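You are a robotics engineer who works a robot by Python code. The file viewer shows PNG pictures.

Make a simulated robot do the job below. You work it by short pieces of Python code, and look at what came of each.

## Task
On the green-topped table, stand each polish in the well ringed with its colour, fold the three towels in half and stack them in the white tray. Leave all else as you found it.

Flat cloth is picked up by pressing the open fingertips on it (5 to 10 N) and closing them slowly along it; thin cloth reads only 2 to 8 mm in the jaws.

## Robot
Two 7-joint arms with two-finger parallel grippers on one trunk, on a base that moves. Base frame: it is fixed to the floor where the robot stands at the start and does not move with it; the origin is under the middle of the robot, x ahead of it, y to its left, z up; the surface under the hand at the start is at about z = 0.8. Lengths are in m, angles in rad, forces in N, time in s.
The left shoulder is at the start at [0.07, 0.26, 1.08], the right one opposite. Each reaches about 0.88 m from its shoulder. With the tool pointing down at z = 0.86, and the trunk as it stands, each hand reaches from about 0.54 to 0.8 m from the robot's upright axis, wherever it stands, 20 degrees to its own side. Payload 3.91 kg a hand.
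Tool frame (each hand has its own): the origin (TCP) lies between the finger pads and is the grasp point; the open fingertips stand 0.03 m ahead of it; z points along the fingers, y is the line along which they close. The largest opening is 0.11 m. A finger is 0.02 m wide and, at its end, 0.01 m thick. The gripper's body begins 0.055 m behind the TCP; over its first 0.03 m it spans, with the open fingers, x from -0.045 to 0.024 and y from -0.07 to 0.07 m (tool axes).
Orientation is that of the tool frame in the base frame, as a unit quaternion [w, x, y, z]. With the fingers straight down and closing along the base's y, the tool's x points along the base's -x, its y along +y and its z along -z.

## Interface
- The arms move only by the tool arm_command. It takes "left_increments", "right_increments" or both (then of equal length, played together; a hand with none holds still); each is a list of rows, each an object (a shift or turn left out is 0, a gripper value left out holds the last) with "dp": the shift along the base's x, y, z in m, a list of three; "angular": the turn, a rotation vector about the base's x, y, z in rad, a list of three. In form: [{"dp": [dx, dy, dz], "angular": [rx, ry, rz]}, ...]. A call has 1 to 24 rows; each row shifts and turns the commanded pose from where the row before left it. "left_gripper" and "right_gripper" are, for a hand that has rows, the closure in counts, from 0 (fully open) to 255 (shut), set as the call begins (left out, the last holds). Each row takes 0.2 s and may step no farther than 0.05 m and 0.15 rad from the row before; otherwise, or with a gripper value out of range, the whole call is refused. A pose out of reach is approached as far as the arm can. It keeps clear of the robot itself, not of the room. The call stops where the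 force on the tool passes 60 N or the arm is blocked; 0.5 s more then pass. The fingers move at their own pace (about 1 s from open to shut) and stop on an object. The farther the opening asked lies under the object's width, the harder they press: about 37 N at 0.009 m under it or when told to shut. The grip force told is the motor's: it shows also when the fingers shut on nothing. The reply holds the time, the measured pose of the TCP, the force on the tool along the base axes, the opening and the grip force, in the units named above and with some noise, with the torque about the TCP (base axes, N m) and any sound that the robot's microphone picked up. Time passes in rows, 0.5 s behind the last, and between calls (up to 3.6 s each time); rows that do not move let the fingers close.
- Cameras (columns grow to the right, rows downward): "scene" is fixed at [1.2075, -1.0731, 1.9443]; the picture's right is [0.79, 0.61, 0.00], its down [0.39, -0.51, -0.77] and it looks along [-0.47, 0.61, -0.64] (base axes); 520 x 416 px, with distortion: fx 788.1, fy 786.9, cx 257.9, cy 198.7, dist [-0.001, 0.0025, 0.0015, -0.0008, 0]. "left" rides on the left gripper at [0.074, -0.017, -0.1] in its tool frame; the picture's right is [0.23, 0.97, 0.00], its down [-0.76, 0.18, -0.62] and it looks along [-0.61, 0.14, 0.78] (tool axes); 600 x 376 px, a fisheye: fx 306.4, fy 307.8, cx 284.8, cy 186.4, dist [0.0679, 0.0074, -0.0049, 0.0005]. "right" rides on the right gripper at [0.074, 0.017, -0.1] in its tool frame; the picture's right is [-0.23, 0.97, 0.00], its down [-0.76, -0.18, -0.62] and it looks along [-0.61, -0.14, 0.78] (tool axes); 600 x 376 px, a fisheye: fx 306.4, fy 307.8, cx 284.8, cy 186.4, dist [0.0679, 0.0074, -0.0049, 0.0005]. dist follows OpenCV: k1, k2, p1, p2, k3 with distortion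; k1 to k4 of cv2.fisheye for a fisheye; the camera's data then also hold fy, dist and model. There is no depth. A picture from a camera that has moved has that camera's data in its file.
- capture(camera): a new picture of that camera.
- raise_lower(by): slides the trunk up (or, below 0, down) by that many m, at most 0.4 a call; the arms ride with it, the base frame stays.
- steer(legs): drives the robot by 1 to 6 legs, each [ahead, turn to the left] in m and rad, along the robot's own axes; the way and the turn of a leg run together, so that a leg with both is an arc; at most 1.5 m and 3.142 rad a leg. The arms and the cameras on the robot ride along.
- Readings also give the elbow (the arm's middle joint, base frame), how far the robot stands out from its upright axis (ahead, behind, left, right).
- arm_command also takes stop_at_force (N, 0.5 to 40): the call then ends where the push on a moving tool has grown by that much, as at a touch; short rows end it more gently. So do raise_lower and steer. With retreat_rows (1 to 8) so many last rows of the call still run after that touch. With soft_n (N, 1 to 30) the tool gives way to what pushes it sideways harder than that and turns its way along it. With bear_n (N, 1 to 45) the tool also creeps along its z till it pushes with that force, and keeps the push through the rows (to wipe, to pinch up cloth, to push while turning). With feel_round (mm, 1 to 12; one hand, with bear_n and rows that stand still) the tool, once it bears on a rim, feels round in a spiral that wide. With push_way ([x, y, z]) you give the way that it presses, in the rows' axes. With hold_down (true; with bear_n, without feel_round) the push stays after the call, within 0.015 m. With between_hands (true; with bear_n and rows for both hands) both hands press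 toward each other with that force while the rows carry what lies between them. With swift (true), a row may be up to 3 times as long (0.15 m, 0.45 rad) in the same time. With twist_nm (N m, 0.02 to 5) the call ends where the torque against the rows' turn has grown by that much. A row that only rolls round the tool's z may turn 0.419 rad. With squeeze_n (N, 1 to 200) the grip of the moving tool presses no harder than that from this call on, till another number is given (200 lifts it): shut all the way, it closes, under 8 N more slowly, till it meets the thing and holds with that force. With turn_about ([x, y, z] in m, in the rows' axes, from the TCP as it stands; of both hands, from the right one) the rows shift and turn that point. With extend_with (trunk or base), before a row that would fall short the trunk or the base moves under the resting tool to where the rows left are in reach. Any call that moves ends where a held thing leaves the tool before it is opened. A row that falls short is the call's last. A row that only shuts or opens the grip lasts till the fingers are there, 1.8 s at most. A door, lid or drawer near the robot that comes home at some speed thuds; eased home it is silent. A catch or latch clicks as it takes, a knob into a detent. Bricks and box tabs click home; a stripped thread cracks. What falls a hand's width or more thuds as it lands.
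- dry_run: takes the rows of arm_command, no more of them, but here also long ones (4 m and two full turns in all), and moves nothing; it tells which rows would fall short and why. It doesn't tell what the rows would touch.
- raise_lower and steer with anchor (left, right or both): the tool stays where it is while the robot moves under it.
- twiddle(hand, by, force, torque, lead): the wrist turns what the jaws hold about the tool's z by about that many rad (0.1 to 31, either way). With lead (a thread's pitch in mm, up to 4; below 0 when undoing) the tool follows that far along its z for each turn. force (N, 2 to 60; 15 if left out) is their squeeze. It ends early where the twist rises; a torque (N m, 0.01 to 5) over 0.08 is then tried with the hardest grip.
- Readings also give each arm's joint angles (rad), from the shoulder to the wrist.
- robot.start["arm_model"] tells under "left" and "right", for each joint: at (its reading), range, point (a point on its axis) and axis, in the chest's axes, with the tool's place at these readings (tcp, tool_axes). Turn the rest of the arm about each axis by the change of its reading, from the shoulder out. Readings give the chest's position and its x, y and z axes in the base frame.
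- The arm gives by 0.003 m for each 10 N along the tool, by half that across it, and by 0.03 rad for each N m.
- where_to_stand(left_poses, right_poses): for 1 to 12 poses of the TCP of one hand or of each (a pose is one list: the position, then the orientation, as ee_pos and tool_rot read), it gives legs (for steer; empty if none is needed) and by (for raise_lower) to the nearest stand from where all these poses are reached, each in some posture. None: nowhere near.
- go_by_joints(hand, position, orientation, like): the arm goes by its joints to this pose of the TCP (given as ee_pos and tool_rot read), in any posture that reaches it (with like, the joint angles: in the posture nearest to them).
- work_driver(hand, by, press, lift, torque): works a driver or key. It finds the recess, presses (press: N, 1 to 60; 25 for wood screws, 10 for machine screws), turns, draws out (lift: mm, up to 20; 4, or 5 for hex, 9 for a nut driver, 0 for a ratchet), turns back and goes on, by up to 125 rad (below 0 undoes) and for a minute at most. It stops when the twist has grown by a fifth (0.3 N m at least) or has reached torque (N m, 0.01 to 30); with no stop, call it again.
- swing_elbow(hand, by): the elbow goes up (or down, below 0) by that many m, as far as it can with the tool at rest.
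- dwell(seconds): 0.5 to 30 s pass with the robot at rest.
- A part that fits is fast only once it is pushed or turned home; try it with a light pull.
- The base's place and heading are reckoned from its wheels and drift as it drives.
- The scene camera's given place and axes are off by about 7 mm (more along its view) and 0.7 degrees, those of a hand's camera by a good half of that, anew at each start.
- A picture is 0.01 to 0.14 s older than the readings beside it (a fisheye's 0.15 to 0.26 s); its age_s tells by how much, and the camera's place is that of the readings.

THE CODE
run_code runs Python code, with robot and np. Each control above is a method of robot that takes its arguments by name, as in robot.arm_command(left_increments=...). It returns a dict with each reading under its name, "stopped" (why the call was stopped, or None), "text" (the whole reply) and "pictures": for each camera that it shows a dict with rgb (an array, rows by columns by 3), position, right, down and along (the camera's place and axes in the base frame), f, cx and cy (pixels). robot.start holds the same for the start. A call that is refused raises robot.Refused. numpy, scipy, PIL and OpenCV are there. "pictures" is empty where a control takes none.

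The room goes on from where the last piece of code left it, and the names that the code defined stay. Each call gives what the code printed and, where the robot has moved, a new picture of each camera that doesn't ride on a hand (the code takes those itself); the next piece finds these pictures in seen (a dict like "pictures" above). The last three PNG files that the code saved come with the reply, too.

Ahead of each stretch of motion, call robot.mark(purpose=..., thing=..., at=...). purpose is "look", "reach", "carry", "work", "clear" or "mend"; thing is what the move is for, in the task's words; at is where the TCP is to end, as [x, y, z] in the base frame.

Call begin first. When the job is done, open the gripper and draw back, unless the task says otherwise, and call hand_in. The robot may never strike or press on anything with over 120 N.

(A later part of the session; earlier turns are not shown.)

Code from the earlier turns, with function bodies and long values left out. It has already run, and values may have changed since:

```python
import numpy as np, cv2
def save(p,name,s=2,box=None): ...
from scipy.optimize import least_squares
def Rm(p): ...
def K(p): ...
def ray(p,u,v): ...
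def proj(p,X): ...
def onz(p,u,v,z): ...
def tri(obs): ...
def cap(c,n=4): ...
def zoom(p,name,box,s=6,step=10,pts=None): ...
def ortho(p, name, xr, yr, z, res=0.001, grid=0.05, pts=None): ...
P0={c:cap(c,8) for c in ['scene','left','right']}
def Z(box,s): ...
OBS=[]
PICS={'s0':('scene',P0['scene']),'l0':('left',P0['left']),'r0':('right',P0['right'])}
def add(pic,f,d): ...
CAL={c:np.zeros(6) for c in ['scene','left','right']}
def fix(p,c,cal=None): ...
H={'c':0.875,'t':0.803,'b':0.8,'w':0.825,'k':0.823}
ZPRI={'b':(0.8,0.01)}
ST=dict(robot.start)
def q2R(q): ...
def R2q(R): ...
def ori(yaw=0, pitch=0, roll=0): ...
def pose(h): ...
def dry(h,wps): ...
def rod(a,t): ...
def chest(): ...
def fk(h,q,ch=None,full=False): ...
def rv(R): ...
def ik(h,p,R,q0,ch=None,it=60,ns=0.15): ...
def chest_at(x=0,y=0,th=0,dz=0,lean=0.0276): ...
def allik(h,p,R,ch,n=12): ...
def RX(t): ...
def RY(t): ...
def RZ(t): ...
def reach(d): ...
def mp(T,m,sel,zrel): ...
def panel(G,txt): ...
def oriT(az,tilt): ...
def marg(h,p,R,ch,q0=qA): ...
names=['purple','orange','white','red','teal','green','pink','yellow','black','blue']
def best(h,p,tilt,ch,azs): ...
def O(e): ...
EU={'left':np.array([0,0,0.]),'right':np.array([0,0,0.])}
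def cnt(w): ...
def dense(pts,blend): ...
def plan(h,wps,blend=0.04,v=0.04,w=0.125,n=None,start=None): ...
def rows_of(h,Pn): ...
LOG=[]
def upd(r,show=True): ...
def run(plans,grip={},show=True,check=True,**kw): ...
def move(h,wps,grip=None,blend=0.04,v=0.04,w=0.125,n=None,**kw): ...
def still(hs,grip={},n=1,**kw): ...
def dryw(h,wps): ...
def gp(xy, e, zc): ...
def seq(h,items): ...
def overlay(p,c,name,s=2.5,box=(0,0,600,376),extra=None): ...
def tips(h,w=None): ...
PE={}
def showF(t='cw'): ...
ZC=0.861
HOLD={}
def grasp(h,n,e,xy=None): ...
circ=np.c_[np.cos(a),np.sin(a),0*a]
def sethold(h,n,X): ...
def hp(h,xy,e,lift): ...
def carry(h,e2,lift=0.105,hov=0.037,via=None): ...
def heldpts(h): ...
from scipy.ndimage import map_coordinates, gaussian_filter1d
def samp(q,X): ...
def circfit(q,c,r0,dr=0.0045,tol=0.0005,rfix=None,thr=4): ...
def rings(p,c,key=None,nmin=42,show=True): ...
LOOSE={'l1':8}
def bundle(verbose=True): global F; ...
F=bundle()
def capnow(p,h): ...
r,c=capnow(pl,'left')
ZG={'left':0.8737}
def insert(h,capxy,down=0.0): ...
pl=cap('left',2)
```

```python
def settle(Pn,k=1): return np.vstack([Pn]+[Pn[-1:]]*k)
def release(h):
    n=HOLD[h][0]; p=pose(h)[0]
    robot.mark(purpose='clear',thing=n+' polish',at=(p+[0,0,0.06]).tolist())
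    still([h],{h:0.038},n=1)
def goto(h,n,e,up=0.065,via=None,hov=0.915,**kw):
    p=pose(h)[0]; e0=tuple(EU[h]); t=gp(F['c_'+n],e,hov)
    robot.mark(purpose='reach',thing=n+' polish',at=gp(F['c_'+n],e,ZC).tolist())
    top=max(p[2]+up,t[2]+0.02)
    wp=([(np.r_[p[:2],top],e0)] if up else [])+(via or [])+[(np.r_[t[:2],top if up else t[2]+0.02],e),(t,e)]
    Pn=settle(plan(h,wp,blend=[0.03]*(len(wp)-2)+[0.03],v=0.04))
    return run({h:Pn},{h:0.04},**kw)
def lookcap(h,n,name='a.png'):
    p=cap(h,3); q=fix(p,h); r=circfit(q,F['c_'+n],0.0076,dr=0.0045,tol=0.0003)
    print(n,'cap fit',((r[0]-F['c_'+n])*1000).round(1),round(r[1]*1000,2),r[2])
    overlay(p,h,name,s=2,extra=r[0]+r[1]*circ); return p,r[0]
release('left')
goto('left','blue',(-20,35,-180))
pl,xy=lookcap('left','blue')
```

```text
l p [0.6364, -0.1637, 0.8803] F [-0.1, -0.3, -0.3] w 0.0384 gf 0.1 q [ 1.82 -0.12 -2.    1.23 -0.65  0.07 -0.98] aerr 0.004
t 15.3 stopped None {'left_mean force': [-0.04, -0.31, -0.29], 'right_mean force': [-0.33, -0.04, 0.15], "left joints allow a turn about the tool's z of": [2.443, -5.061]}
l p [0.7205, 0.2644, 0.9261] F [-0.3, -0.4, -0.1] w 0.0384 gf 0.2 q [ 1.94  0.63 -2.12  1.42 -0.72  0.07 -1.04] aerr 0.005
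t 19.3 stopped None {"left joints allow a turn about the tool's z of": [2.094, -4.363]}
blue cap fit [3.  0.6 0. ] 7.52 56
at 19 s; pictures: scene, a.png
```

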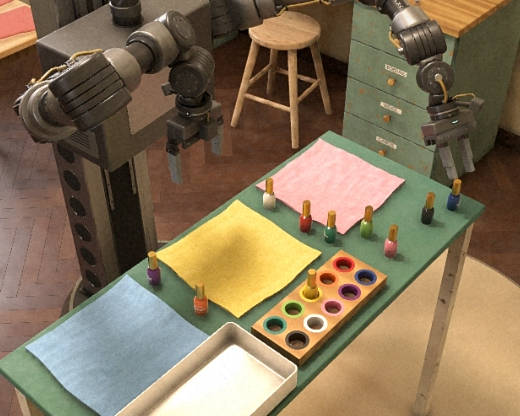

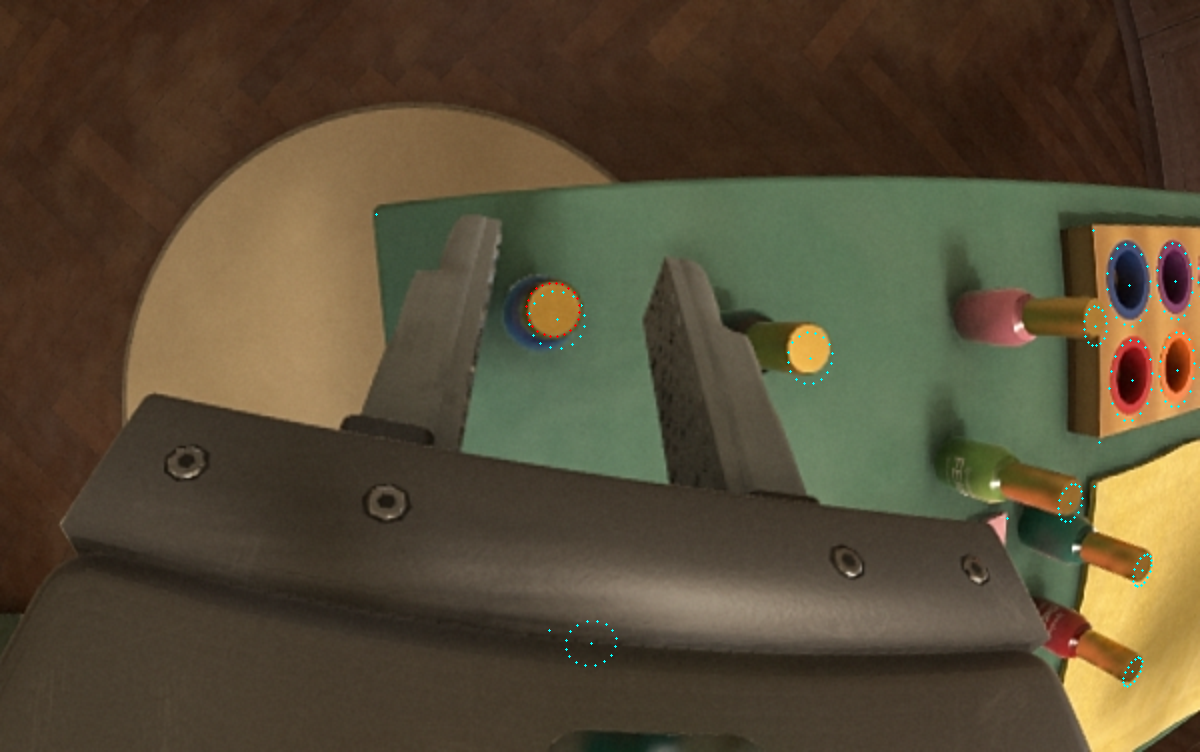

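```python
PICS['l3']=('left',pl); q=fix(pl,'left')
for n in ['blue','black','pink','green','teal','red']:
    r=circfit(q,F['c_'+n]+[0.002,0,0],0.0075,dr=0.0045,tol=0.0004)
    print(n,((r[0]-F['c_'+n])*1000).round(1),round(r[1]*1000,2),r[2])
    if n in('blue','black'): OBS.append(('l3','c_'+n)+tuple(proj(q,r[0])[0]))
o=rings(pl,'left','l3',nmin=45)
def grasp(h,n,e,xy):
    p1=gp(xy,e,ZC)
    move(h,[(gp(xy,e,0.895),e),(p1,e)],blend=0.01,v=0.022,show=False)
    still([h],{h:0},n=1,squeeze_n=20)
    p,R=pose(h); ZG[h]=p[2]; sethold(h,n,np.r_[xy[:2],H['c']])
    pic=cap(h,2); r,c=capnow(pic,h); print('held cap off',((r[0]-c)*1000).round(1),r[1:]); sethold(h,n,r[0]); return pic
pg=grasp('left','blue',(-20,35,-180),xy)
overlay(pg,'left','a.png',s=2,extra=heldpts('left'))
q=fix(pg,'left'); r=circfit(q,F['c_black']+[0.002,0,0],0.0075,dr=0.0045,tol=0.0004); print('black',((r[0]-F['c_black'])*1000).round(1),r[1:])
```

```text
blue [3.  0.4 0. ] 7.46 71
black [2.9 0.  0. ] 7.51 72
pink [ 3.6 -0.3  0. ] 7.77 56
green [ 2.5 -0.1  0. ] 7.5 53
teal [2.4 0.3 0. ] 7.8 41
red [ 1.7 -0.3  0. ] 7.28 44
{'purple': ([2.9, 0.1], np.float64(22.5), 58), 'red': ([2.9, 0.2], np.float64(22.5), 59), 'blue': ([2.9, 0.0], np.float64(22.5), 60)}
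l p [0.7231, 0.2671, 0.8723] F [0.5, 0.2, 2.2] w 0.0163 gf 17.6 q [ 1.83  0.63 -2.12  1.4  -0.64  0.   -1.06] aerr 0.010
t 21.9 stopped None {'left_mean force': [0.07, -0.48, 0.54], 'right_mean force': [-0.27, -0.29, 0.33], "left joints allow a turn about the tool's z of": [2.094, -4.538]}
held cap off [-1.8  2.6  0. ] (np.float64(0.007458611410055845), 72)
black [2.2 1.  0. ] (np.float64(0.007479676936537471), 72)
at 22 s; pictures: scene, a.png
```

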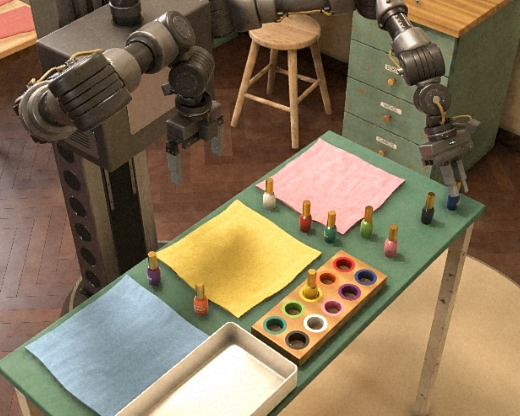

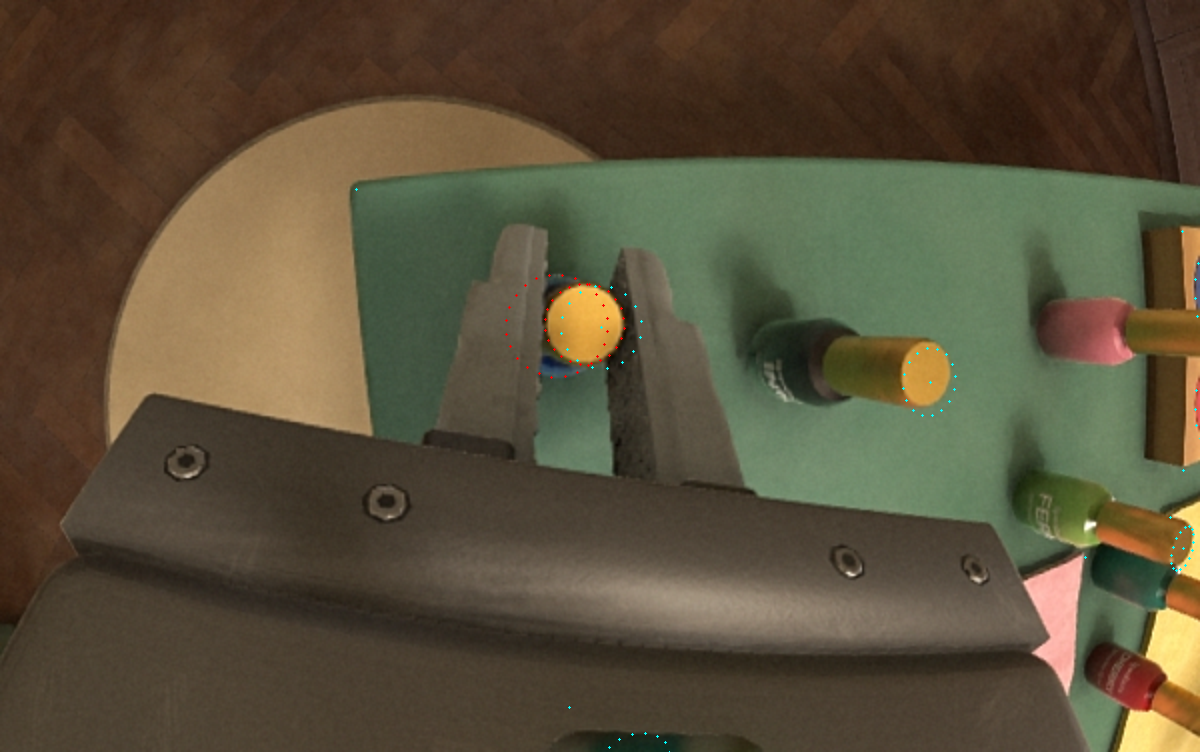

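```python
print(HOLD['left'][1]*1000)
def carry(h,e2,lift=0.105,hov=0.037,via=None,off=(0,0)):
    n=HOLD[h][0]; w=F['w_'+n][:2]+off; p,R=pose(h); e1=tuple(EU[h])
    def at(l):
        t=hp(h,w,e2,0); t[2]=ZG[h]+l; return t
    robot.mark(purpose='carry',thing=n+' polish',at=at(0.005).tolist())
    wp=[(p+[0,0,lift],e1)]+(via or [])+[(at(lift),e2),(at(hov),e2)]
    run({h:settle(plan(h,wp,blend=[0.05]*(len(wp)-2)+[0.04],v=0.04))})
def lookwell(h,key,name='a.png'):
    n=HOLD[h][0]; p=cap(h,3); PICS[key]=(h,p); o=rings(p,h,key,nmin=45)
    off=np.median([r[0]-F['w_'+k] for k,r in o.items()],0) if o else np.zeros(3)
    r,c=capnow(p,h); print('ring offset',(off*1000).round(1),'cap in hand moved',((r[0]-c)*1000).round(1),r[2],'cap-well',((r[0]-F['w_'+n]-off)[:2]*1000).round(1))
    overlay(p,h,name,s=2,extra=heldpts(h)); return r[0]-off
carry('left',(-42,35,-180))
cx=lookwell('left','l4')
```

```text
[ 6.443 -1.161  0.012]
l p [0.6964, -0.0613, 0.908] F [-0.1, -0.3, -0.8] w 0.0162 gf 18.6 q [ 1.84  0.06 -1.99  1.22 -0.71  0.1  -0.99] aerr 0.006
t 25.7 stopped None {"left joints allow a turn about the tool's z of": [2.443, -5.411]}
{'purple': ([0.2, 0.8], np.float64(22.4), 59), 'orange': ([-0.0, 0.9], np.float64(22.6), 49), 'white': ([0.2, 0.9], np.float64(22.5), 70), 'teal': ([0.4, 1.2], np.float64(22.5), 65), 'green': ([0.2, 1.3], np.float64(22.7), 51), 'pink': ([0.2, 0.8], np.float64(22.5), 71), 'yellow': ([0.3, 0.7], np.float64(22.6), 60), 'black': ([0.3, 1.2], np.float64(22.4), 69)}
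ring offset [0.2 0.9 0. ] cap in hand moved [-0.4  0.1  0. ] 72 cap-well [-0.9 -0.5]
at 26 s; pictures: scene, a.png
```

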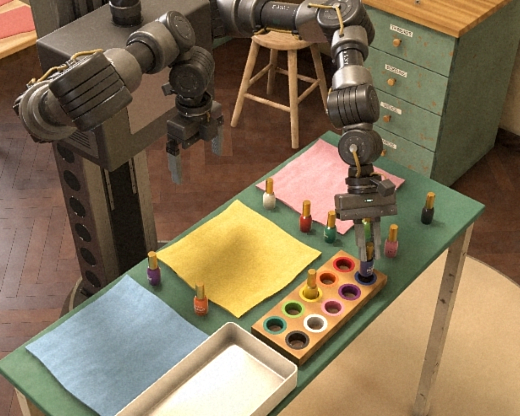

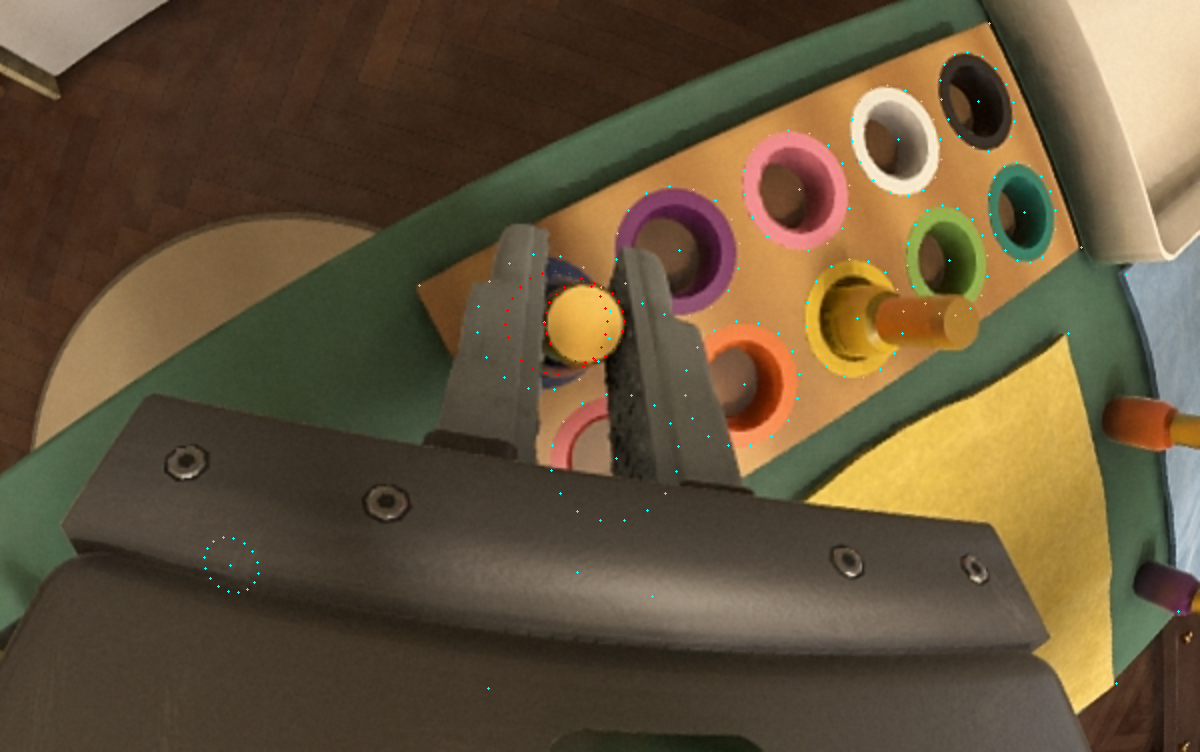

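```python
def insert(h,capxy,down=0.001):
    n=HOLD[h][0]; p=pose(h)[0]; e=tuple(EU[h]); d=F['w_'+n][:2]-capxy[:2]; t=np.r_[p[:2]+d,ZG[h]+down]
    Pn=plan(h,[(np.r_[t[:2],p[2]-0.006],e),(t,e)],blend=0.003,v=0.006)
    r=run({h:Pn},stop_at_force=4,show=False); l=pose(h)[0][2]-ZG[h]; print('lift at end',round(l,4),'F',ST[h+'_contact_force'],str(r['stopped'])[:40]); return l
l=insert('left',cx)
if l<0.009: release('left')
print(dryw('left',[(pose('left')[0]+[0,0,0.07],EU['left']),([0.6,0.17,0.98],(-20,18,-135)),([0.48,0.38,0.99],(-3,0,-90))]))
```

```text
lift at end 0.0199 F [-0.1, -0.9, -0.7] stopped in row 6 (left hand): the force 
every row is in reach
at 27 s; pictures: scene
```

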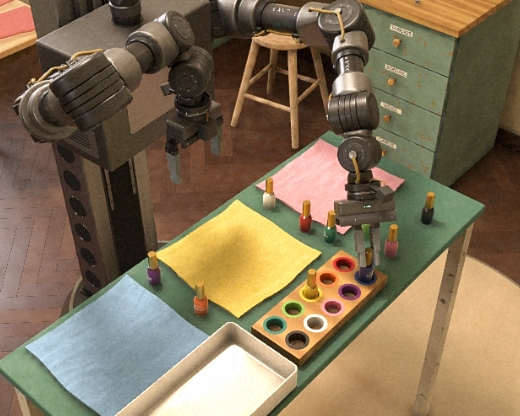

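```python
print(LOG[-1]); cx=lookwell('left','l5')
pl=PICS['l5'][1]; w=F['w_blue']
overlay(pl,'left','a.png',s=7,box=(210,90,370,230),extra=np.vstack([heldpts('left'),w+0.016*circ]))
ps=cap('scene',6); zoom(ps,'b.png',(335,225,400,300),12)
```

```text
t: 27.4
left_ee_pos: [0.6968, -0.0612, 0.8922]
left_tool_rot: [0.109, 0.89, -0.343, 0.28]
left_contact_force: [-0.1, -0.9, -0.7]
left_torque: [0.01, -0.05, 0.03]
left_grip_width: 0.0161
left_gripper_force: 17.9
left_joint angles: [1.813, 0.056, -1.998, 1.216, -0.688, 0.079, -1.002]
left_elbow: [0.441, 0.253, 1.159]
right_ee_pos: [0.3439, -0.1559, 1.0164]
right_tool_rot: [0.002, 0.0, 1.0, 0.002]
right_contact_force: [-0.2, -0.1, 0.3]
right_torque: [0.02, -0.02, 0.0]
right_grip_width: 0.11
right_gripper_force: 0.0
right_joint angles: [2.21, 0.37, -1.508, 2.349, -1.349, 0.63, -2.649]
right_elbow: [0.361, -0.368, 1.299]
left joints allow a turn about the tool's z of: [2.443, -5.411]
trunk travel left (down, up): [-0.59, 0.35]
robot x, y, heading: [-0.0018, -0.0022, -0.002]
stands out: [0.73, 0.28, 0.32, 0.47]
chest position: [0.0, -0.0302, 1.083]
chest axes: [[1.0, 0.0, 0.0], [0.0, 0.9996, 0.0278], [0.0, -0.0278, 0.9996]]
stopped in row 6 (left hand): the force on the tool changed by as much as was asked; the commanded pose now lies on the row's line, as far along as the tool got
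{'purple': ([1.2, 0.1], np.float64(22.4), 63), 'orange': ([1.0, 0.2], np.float64(22.6), 52), 'white': ([1.1, 0.1], np.float64(22.5), 70), 'teal': ([1.2, 0.5], np.float64(22.6), 65), 'green': ([1.0, 0.7], np.float64(23.0), 48), 'pink': ([1.1, -0.0], np.float64(22.4), 70), 'yellow': ([1.4, 0.0], np.float64(22.5), 58), 'black': ([1.2, 0.3], np.float64(22.5), 68)}
ring offset [1.2 0.2 0. ] cap in hand moved [-0.1  0.1  0. ] 71 cap-well [-1.1  0.3]
at 27 s; pictures: a.png, b.png
```

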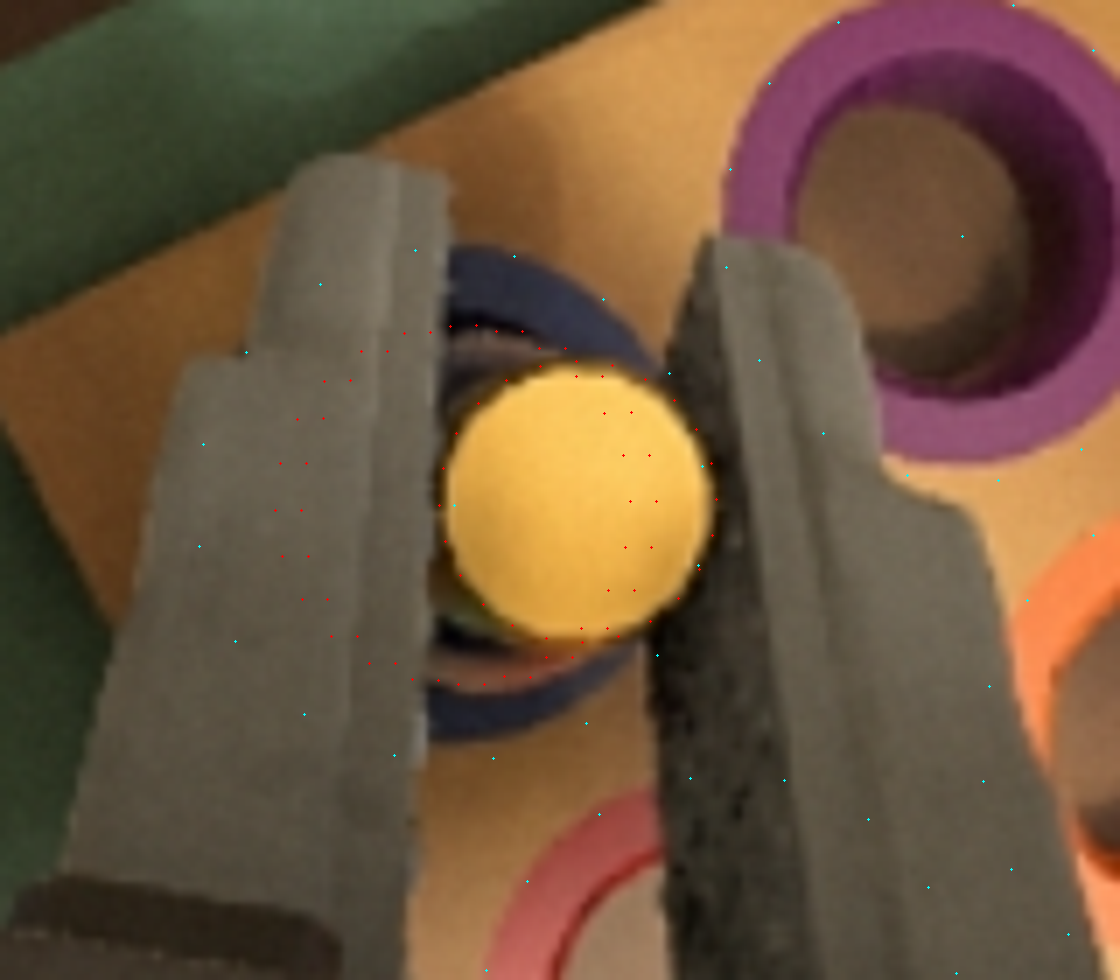

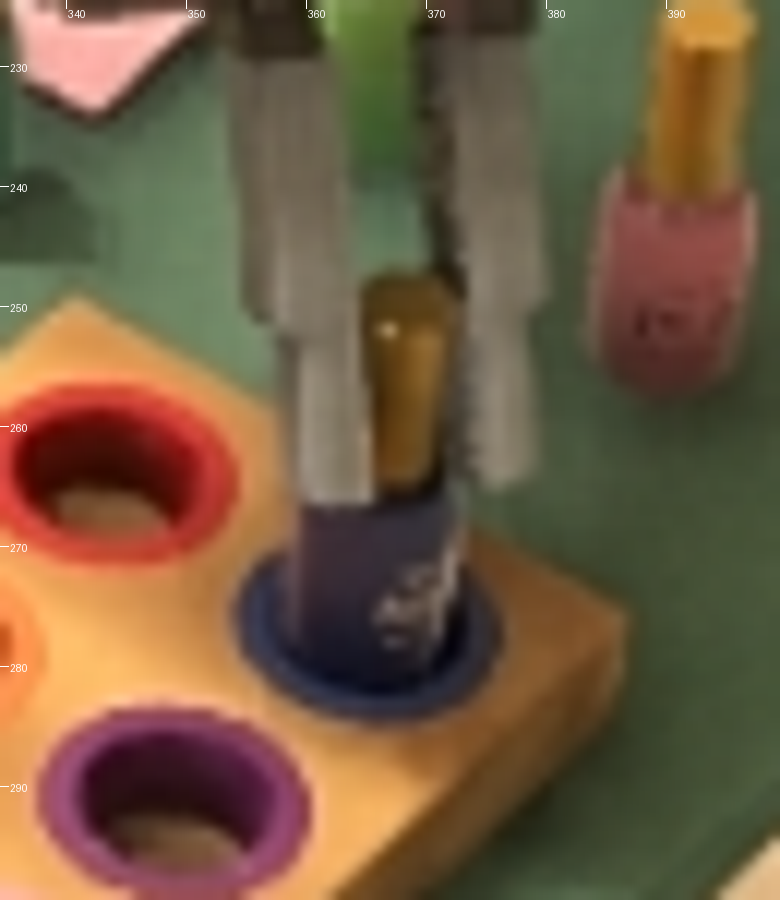

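```python
h='left'; p=pose(h)[0]; e=EU[h]; t=np.r_[p[0]+0.0016,p[1]-0.0008,p[2]+0.0005]
Pn=np.array([np.r_[t,e],np.r_[t,e]]+[np.r_[t[:2],z,e] for z in np.linspace(t[2],ZG[h]+0.001,5)[1:]])
r=run({h:Pn},stop_at_force=4); l=pose(h)[0][2]-ZG[h]; print(l)
if l<0.009: release('left')
```

```text
l p [0.6991, -0.0616, 0.879] F [0.0, -0.6, -0.8] w 0.0161 gf 18.2 q [ 1.79  0.05 -2.    1.2  -0.68  0.06 -1.  ] aerr 0.007
t 29.3 stopped stopped in row 6 (left hand): the force on the tool changed by as much as was asked; the commanded pose now lies on the row's line, as far along as the tool got {"left joints allow a turn about the tool's z of": [2.443, -5.585], 'stopped in row 6 (left hand)': "the force on the tool changed by as much as was asked; the commanded pose now lies on the row's line, as far along as the tool got"}
0.006700000000000039
l p [0.6997, -0.0611, 0.8795] F [-0.1, -0.4, -0.2] w 0.0382 gf 0.0 q [ 1.79  0.05 -2.    1.2  -0.68  0.06 -1.01] aerr 0.006
t 30.2 stopped None {'left_mean force': [-0.06, -0.35, -0.41], 'right_mean force': [0.02, -0.45, 0.38], "left joints allow a turn about the tool's z of": [2.443, -5.585]}
at 30 s; pictures: scene
```

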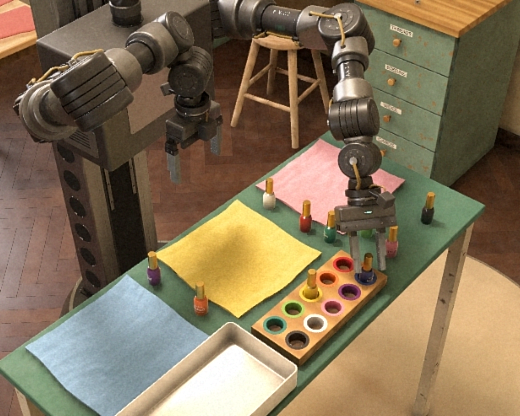

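```python
def both(wl,wr,bl=0.04,br=0.04,v=0.04,w=0.125,k=1):
    n=max(len(plan('left',wl,bl,v,w)),len(plan('right',wr,br,v,w)))
    return {'left':settle(plan('left',wl,bl,v,w,n),k),'right':settle(plan('right',wr,br,v,w,n),k)}
e=(115,30,-180); t=gp(F['c_purple'],e,0.915)
pls=both([(pose('left')[0]+[0,0,0.075],EU['left']),([0.6,0.17,0.98],(-20,18,-135)),([0.48,0.38,0.99],(-3,0,-90))],[(t+[0,0,0.04],e),(t,e)],bl=[0.03,0.1],w=0.135)
print(len(pls['left']))
robot.mark(purpose='reach',thing='purple polish',at=gp(F['c_purple'],e,ZC).tolist())
r=run(pls,{'right':0.04})
pr,xy=lookcap('right','purple')
```

```text
21
l p [0.4793, 0.3793, 0.9896] F [-0.1, 0.2, -0.4] w 0.0382 gf 0.0 q [ 2.41  0.84 -2.33  1.86 -1.32  0.49  0.82] aerr 0.004
r p [0.368, -0.3208, 0.9271] F [-0.2, -0.2, 0.3] w 0.0403 gf 0.1 q [ 2.03  1.11 -1.83  2.24 -1.21  0.64 -2.31] aerr 0.001
t 35.6 stopped None {"left joints allow a turn about the tool's z of": [3.84, -2.094], "right joints allow a turn about the tool's z of": [5.411, -0.524]}
purple cap fit [-3.1 -0.9  0. ] 7.63 70
at 36 s; pictures: scene, a.png
```

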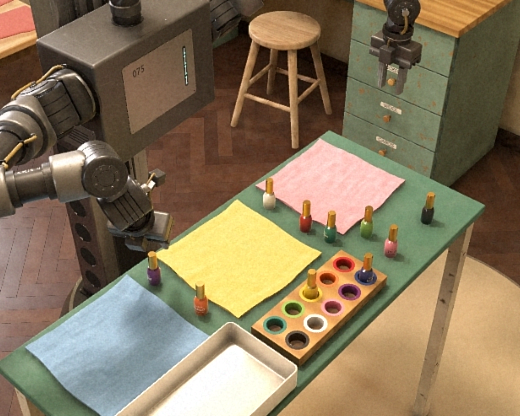

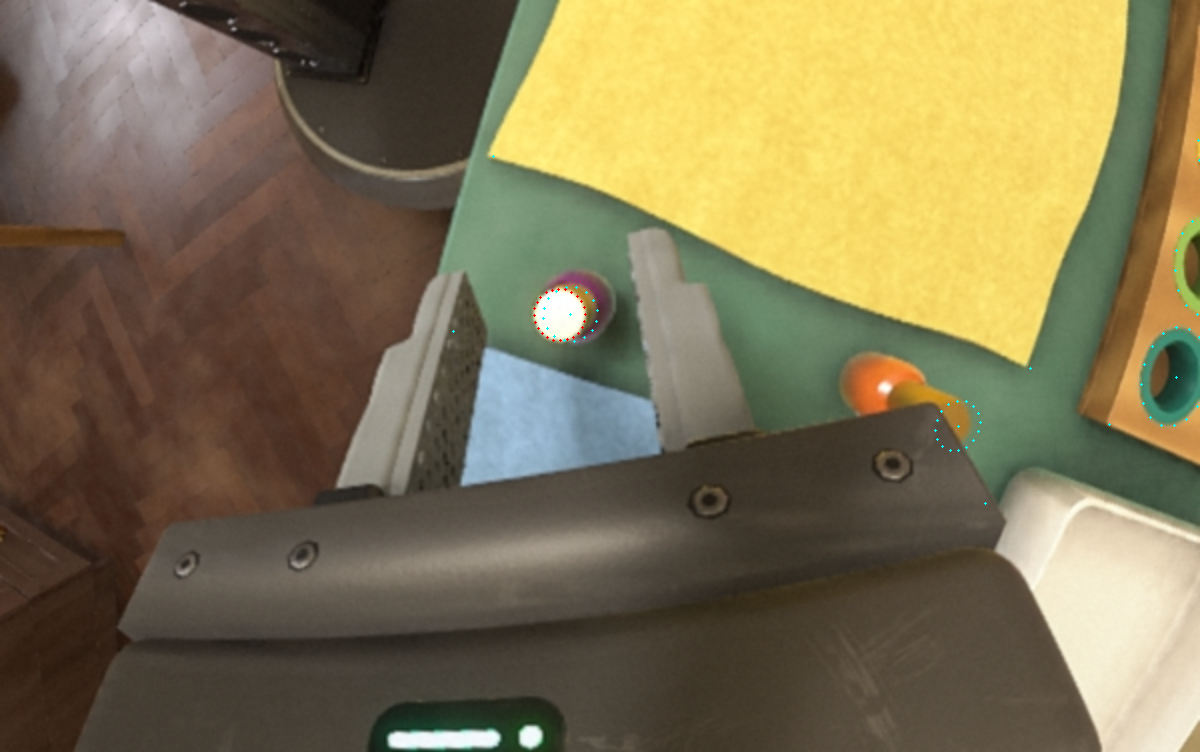

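```python
PICS['r1']=('right',pr); PR1=pose('right')
overlay(pr,'right','a.png',s=8,box=(200,100,370,230),extra=tips('right'))
print((proj(fix(pr,'right'),tips('right')[[0,3,6,9]])+.5-[200,100])*8)
```

```text
[[387.647 511.592]
 [986.756 391.358]
 [293.256 253.168]
 [932.873 114.408]]
at 36 s; pictures: a.png
```

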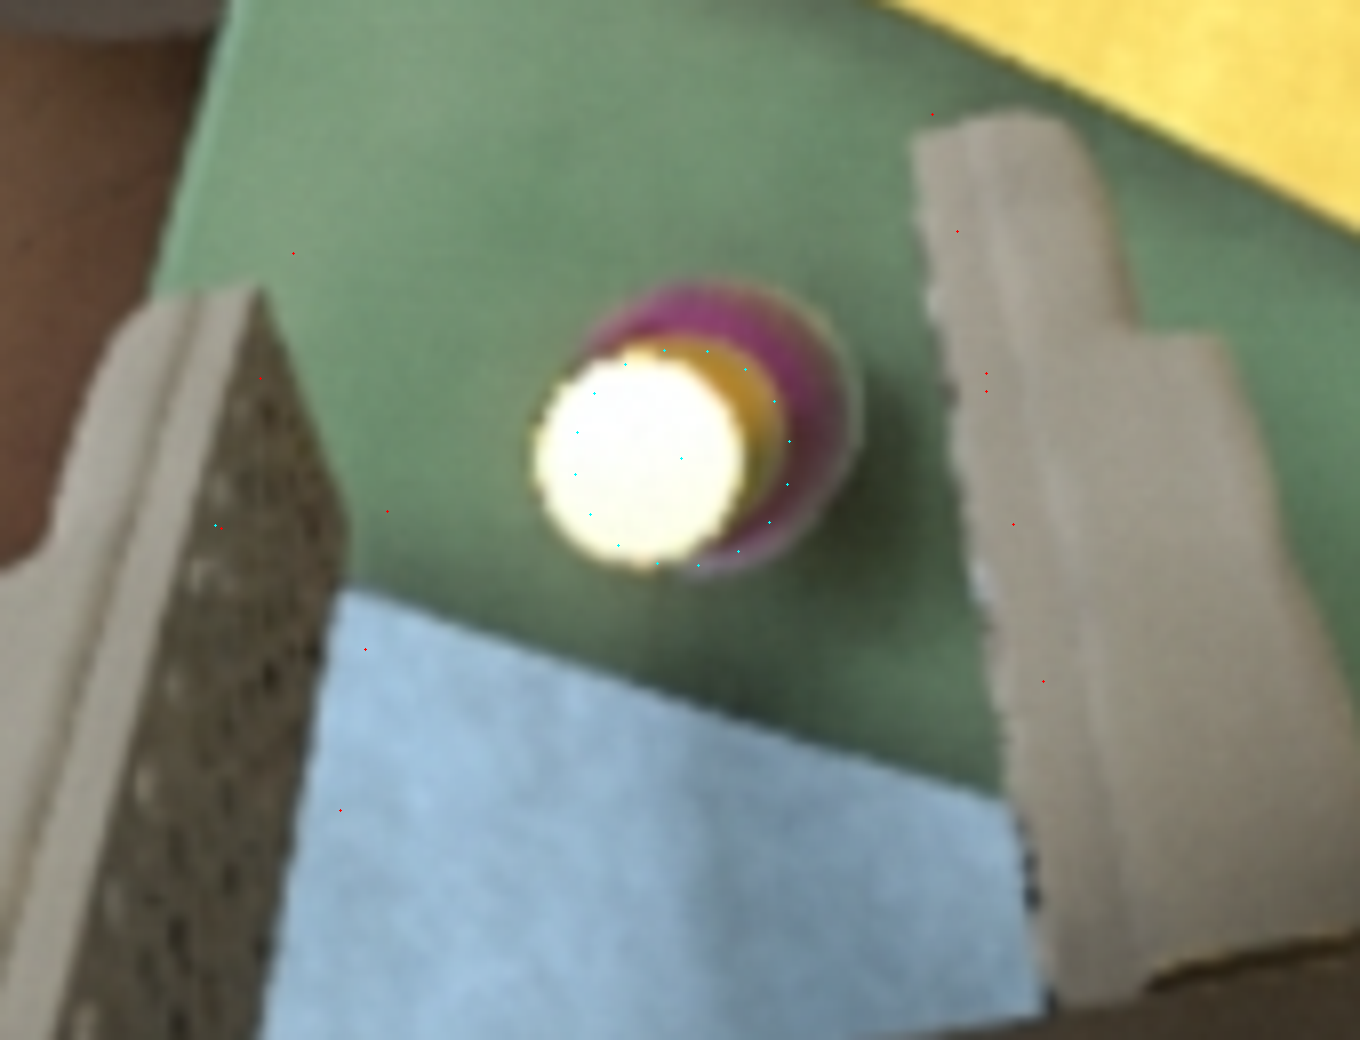

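```python
NOM={}
for h,p in [('left',P0['left']),('right',P0['right'])]:
    s=robot.start; R=q2R(s[h+'_tool_rot']); q=dict(p); q['position']=R.inv().apply(p['position']-s[h+'_ee_pos'])
    for k in ['right','down','along']: q[k]=R.inv().apply(p[k])
    NOM[h]=q; print(q['position'],q['along'])
zl=Z((220,0),6); zr=Z((200,100),8); w=0.0403/2
TOBS=[('left',(1,-1),zl(174,660)),('left',(1,1),zl(692,772)),('left',(-1,1),zl(618,965)),('right',(1,-1),zr(262,284)),('right',(1,1),zr(912,135)),('right',(-1,-1),zr(350,522))]
TN=np.zeros(3); LOOSE.clear(); PSIG=np.array([.001]*3+[.0015]*3)
def bundle(verbose=True):
    global F,TN
    names=sorted({o[1] for o in OBS}); cams=['scene','left','right']; hs=sorted(H)
    byp={k:[o for o in OBS if o[0]==k] for k in PICS}; byp={k:v for k,v in byp.items() if v}
    hp=[k for k in byp if PICS[k][0]!='scene']
    x0=[CAL[c] for c in cams]+[[H[h] for h in hs]]
    for n in names:
        o=[o for o in OBS if o[1]==n][0]; c,p=PICS[o[0]]
        x0.append(F[n][:2] if n in F else onz(fix(p,c),o[2],o[3],H[n[0]])[:2])
    n0=18+len(hs); n1=n0+2*len(names); x0=np.concatenate(x0+[PE.get(k,np.zeros(6)) for k in hp]+[TN])
    def un(x):
        hh=dict(zip(hs,x[18:n0]))
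        return {c:x[6*i:6*i+6] for i,c in enumerate(cams)},hh,{n:np.r_[x[n0+2*i:n0+2*i+2],hh[n[0]]] for i,n in enumerate(names)},{k:x[n1+6*i:n1+6*i+6] for i,k in enumerate(hp)}
    def res(x,det=False):
        cal,hh,pts,pe=un(x); r=[];D=[]; tn=x[-3:]
        for k,os in byp.items():
            c,p=PICS[k]; e=proj(fix(p,c,cal[c]+pe.get(k,0)),[pts[o[1]] for o in os])-np.array([o[2:4] for o in os])
            w=np.array([1/(0.8 if o[1][0] in 'tb' else 0.4) for o in os])
            r.append((e*w[:,None]).ravel())
            if det: D+=[(k,o[1],ee.round(1)) for o,ee in zip(os,e)]
        qn={h:fix(NOM[h],h,cal[h]) for h in NOM}
        for h,sg,uv in TOBS:
            e=proj(qn[h],[sg[0]*(0.01+tn[0]),sg[1]*(0.02015+tn[1]),0.03+tn[2]])[0]-uv; r.append(e/0.6); D.append((h,sg,e.round(1)))
        r.append(tn/0.001)
        r.append(cal['scene']/np.array([.005,.005,.008,.008,.008,.008]))
        for c in cams[1:]: r.append(cal[c]/np.array([.003,.003,.004,.005,.005,.005]))
        for k in hp: r.append(pe[k]/PSIG/LOOSE.get(k,1))
        for h,(m,s) in ZPRI.items(): r.append([(hh[h]-m)/s])
        r.append([(hh['t']-hh['b']-0.004)/0.003])
        return D if det else np.concatenate(r)
    s=least_squares(res,x0,loss='soft_l1',f_scale=2,x_scale=0.01,max_nfev=30)
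    cal,hh,F,pe=un(s.x); CAL.update(cal); H.update(hh); PE.update(pe); TN=s.x[-3:]
    if verbose:
        print('cost %.1f'%s.cost,{k:round(float(v),4) for k,v in hh.items()},TN*1000)
        print({c:(cal[c]*1000).round(1).tolist() for c in cams})
        print('pe',{k:(v*1000).round(1).tolist() for k,v in list(pe.items())[-8:]})
        print([d for d in res(s.x,True) if np.abs(d[2]).max()>0.9])
    return F
OBS.append(('r1','c_purple')+tuple(proj(fix(pr,'right'),xy)[0]))
add('r1',Z((0,0),2),dict(t_yNR=(488,155),t_yFR=(1028,367),k_NR=(1107,421)))
o=rings(pr,'right','r1',nmin=35)
F=bundle(); showF()
pr,xy=lookcap('right','purple')
```

```text
[ 0.074 -0.016 -0.101] [-0.607  0.14   0.782]
[ 0.074  0.017 -0.101] [-0.608 -0.141  0.782]
{'teal': ([-1.5, -0.1], np.float64(22.4), 46)}
cost 26.7 {'b': 0.7969, 'c': 0.8759, 'k': 0.822, 't': 0.8059, 'w': 0.8222} [-0.458  0.644  0.156]
{'scene': [-1.8, -0.4, -2.9, 3.2, 1.1, -5.8], 'left': [-2.2, 1.4, 2.5, -3.2, 1.8, 2.2], 'right': [4.5, -0.0, -4.4, -2.1, -1.0, 7.5]}
pe {'l0': [0.4, -0.0, -0.1, -0.1, 0.1, -0.2], 'r0': [-0.0, 0.0, -0.5, -0.0, 0.1, -0.2], 'l1': [1.4, 0.5, -0.5, -0.1, -0.1, 0.8], 'l2': [-0.5, -0.5, 0.3, -0.1, 0.1, 0.2], 'l3': [-0.4, 0.8, 0.4, -0.3, -0.2, 0.1], 'l4': [-0.0, -0.9, -0.1, 0.4, 0.2, 0.0], 'l5': [-0.1, 0.2, 0.0, -0.1, 0.2, -0.4], 'r1': [0.5, -0.3, 0.3, -0.0, -0.2, 0.7]}
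[('s0', 'b_FL', array([ 0.2, -1. ]))]
{'c_black': [704.5, 187.7], 'c_blue': [728.6, 264.3], 'c_green': [623.9, 66.5], 'c_orange': [489.2, -319.4], 'c_pink': [694.2, 46.9], 'c_purple': [362.1, -316.5], 'c_red': [511.2, 1.1], 'c_teal': [571.5, 5.6], 'c_white': [401.9, 12.5], 'c_yellow': [628.8, 270.3], 'w_black': [687.9, -279.5], 'w_blue': [701.5, -63.7], 'w_green': [637.2, -222.1], 'w_orange': [644.2, -114.2], 'w_pink': [694.7, -171.8], 'w_purple': [698.1, -117.6], 'w_red': [647.6, -60.3], 'w_teal': [634.0, -276.1], 'w_white': [691.3, -225.7], 'w_yellow': [640.5, -168.5]}
purple cap fit [-0.4 -0.6  0. ] 7.65 65
at 36 s; pictures: a.png
```

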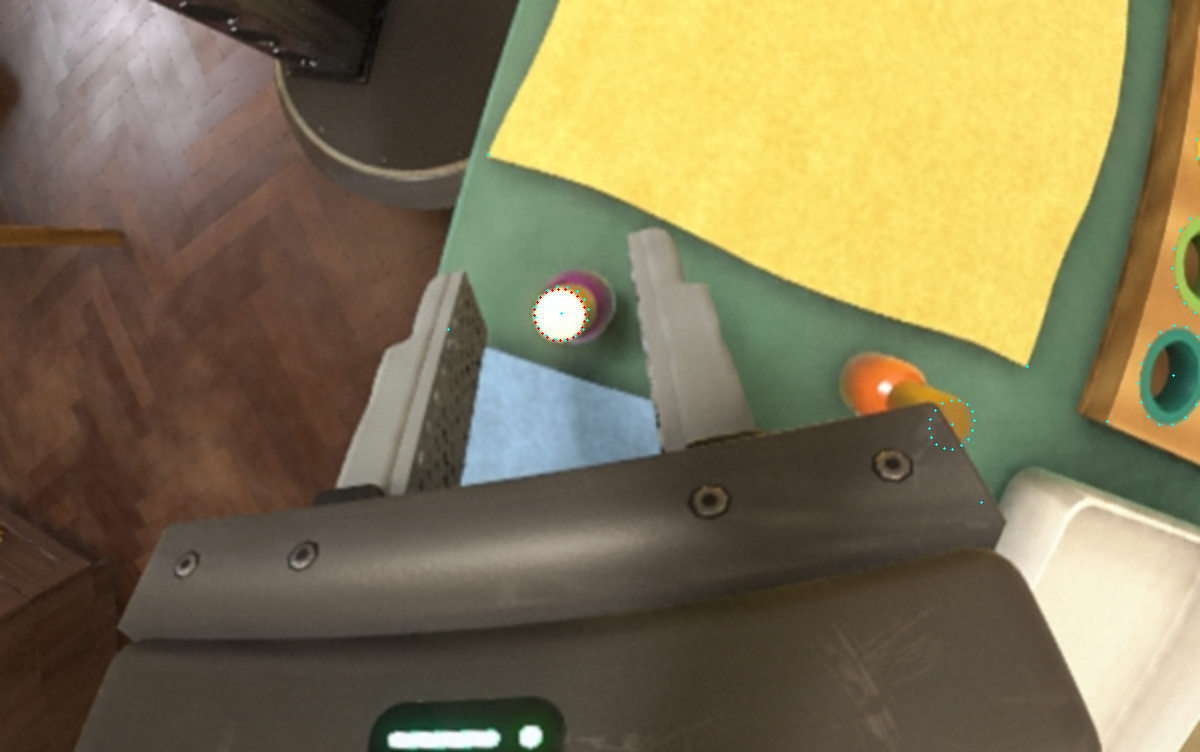

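```python
pg=grasp('right','purple',(115,30,-180),xy); print(HOLD['right'][1]*1000)
overlay(pg,'right','b.png',s=5,box=(200,90,380,240),extra=heldpts('right'))
if 0.013<ST['right_grip_width']<0.019:
    carry('right',(35,30,-180)); cx=lookwell('right','r2')
    overlay(PICS['r2'][1],'right','c.png',s=7,box=(210,90,370,230),extra=heldpts('right'))
```

```text
r p [0.3642, -0.3234, 0.8729] F [0.4, -1.3, 4.7] w 0.0187 gf 17.5 q [ 1.92  1.13 -1.9   2.25 -1.14  0.5  -2.38] aerr 0.003
t 38.4 stopped None {'left_mean force': [-0.05, 0.06, -0.37], 'right_mean force': [-0.01, -0.14, 0.93], "right joints allow a turn about the tool's z of": [5.411, -0.524]}
held cap off [-1.1 -0.6  0. ] (np.float64(0.0075867485132673), 63)
[ 7.338 -0.83   0.765]
r p [0.6933, -0.1223, 0.9096] F [-0.3, -0.3, -0.3] w 0.016 gf 17.9 q [ 1.8   0.31 -1.8   1.34 -1.01  0.02 -1.1 ] aerr 0.004
t 42.4 stopped None {"right joints allow a turn about the tool's z of": [4.363, -2.269]}
{'red': ([-0.7, -2.0], np.float64(22.3), 52), 'pink': ([-0.9, -1.5], np.float64(22.5), 54), 'blue': ([-0.9, -1.9], np.float64(22.3), 53)}
ring offset [-0.9 -1.9  0. ] cap in hand moved [ 0.4 -1.   0. ] 62 cap-well [1.4 0.7]
at 42 s; pictures: scene, b.png, a.png, c.png
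```

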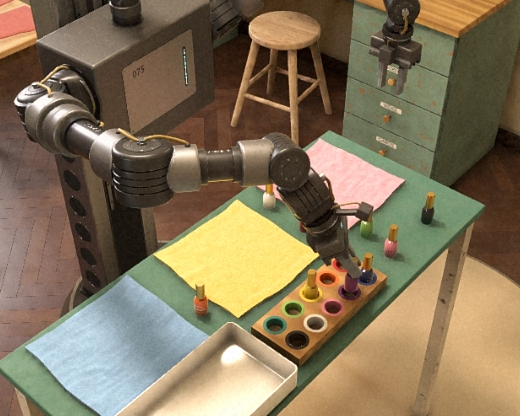

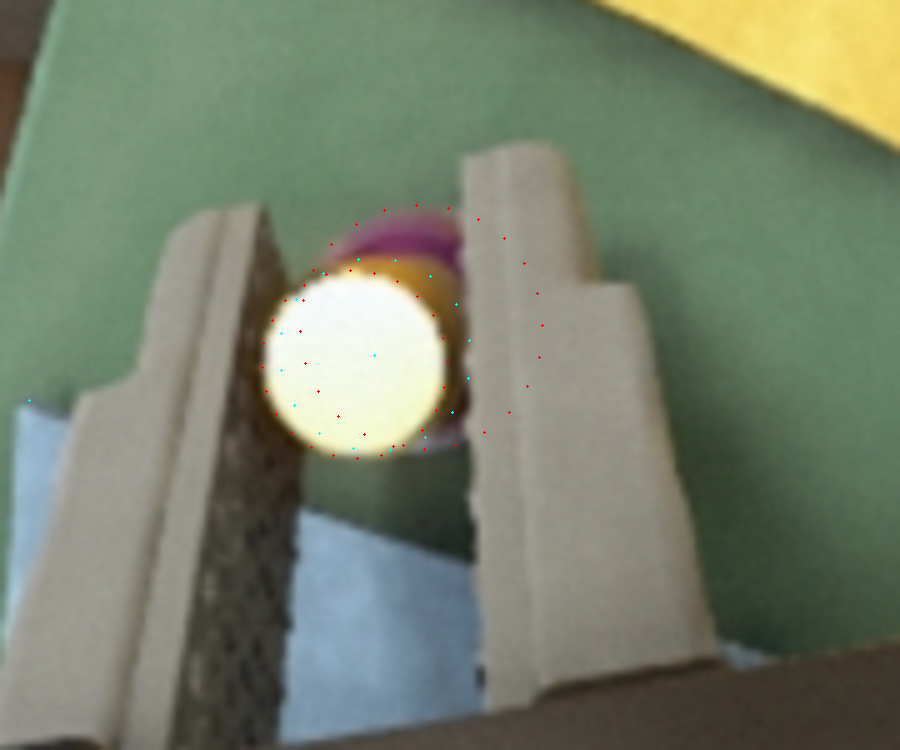

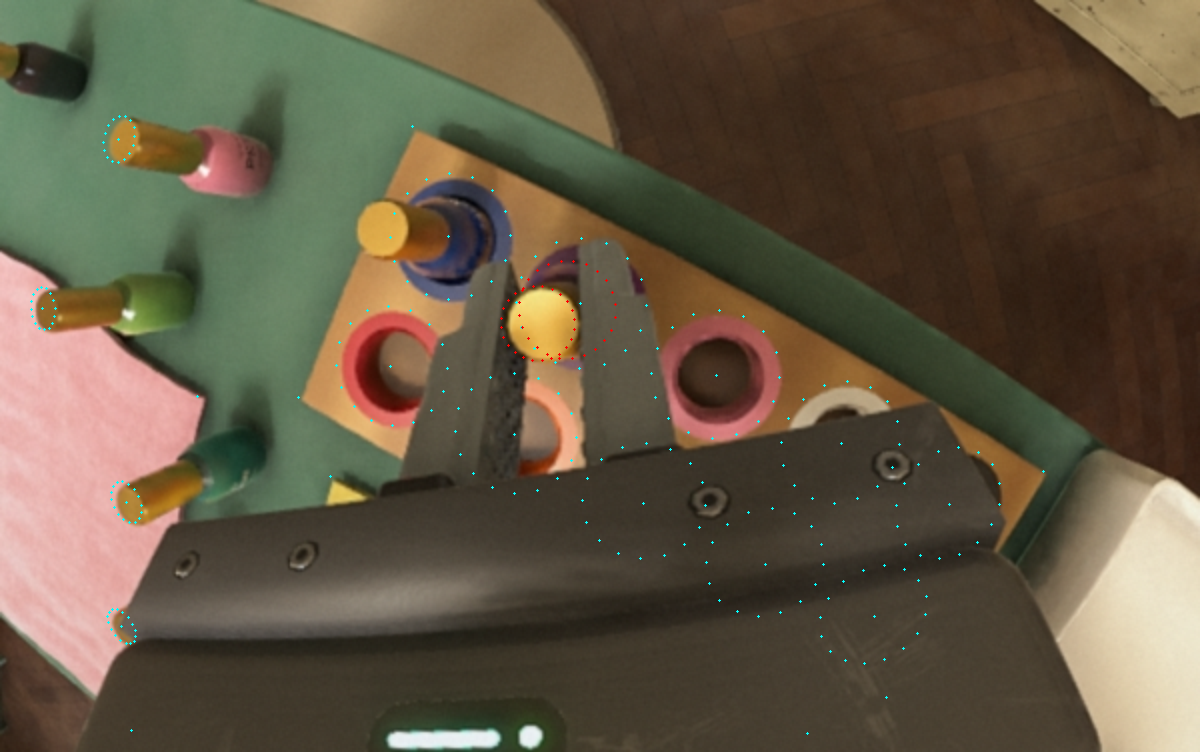

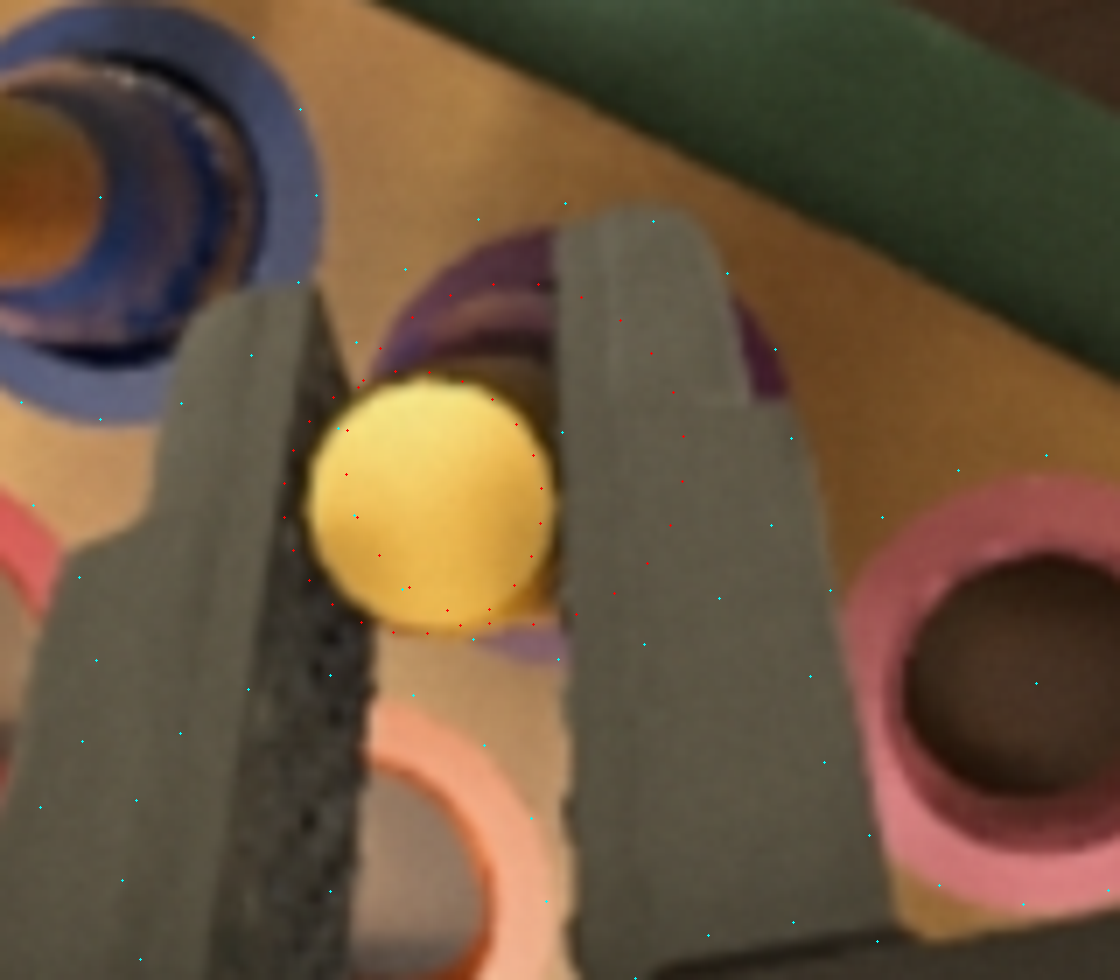

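```python
def insert(h,capxy,down=0.002):
    n=HOLD[h][0]; p=pose(h)[0]; e=EU[h]; d=F['w_'+n][:2]-capxy[:2]; t=p[:2]+d
    z0=p[2]-0.003; zs=np.linspace(z0,ZG[h]+down,int(np.ceil((z0-ZG[h]-down)/0.005))+1)
    Pn=np.array([np.r_[t,z,e] for z in zs])
    r=run({h:Pn},stop_at_force=4,show=False); l=pose(h)[0][2]-ZG[h]; print('lift at end',round(l,4),'xy err',((pose(h)[0][:2]-t)*1000).round(1),'F',ST[h+'_contact_force'],str(r['stopped'])[:30]); return l
l=insert('right',cx)
if l<0.01:
    release('right'); goto('right','orange',(65,30,-180),up=0.075); pr,xy=lookcap('right','orange')
else: cx=lookwell('right','r2b')
```

```text
lift at end 0.0094 xy err [-0.7  1. ] F [0.1, -0.3, -0.1] stopped in row 8 (right hand):
r p [0.6918, -0.1234, 0.8817] F [0.1, -0.3, 0.2] w 0.038 gf 0.0 q [ 1.76  0.32 -1.81  1.35 -0.97 -0.02 -1.12] aerr 0.008
t 45.8 stopped None {'left_mean force': [-0.01, -0.03, -0.38], 'right_mean force': [0.0, -0.22, 0.23], "right joints allow a turn about the tool's z of": [4.363, -2.269]}
r p [0.4869, -0.3253, 0.9261] F [-0.1, -0.3, 0.3] w 0.041 gf 0.1 q [ 1.94  1.09 -1.76  2.09 -1.1   0.26 -1.6 ] aerr 0.003
t 49.3 stopped None {"right joints allow a turn about the tool's z of": [4.712, -1.222]}
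orange cap fit [-1.2  0.1  0. ] 7.65 67
at 49 s; pictures: scene, a.png
```

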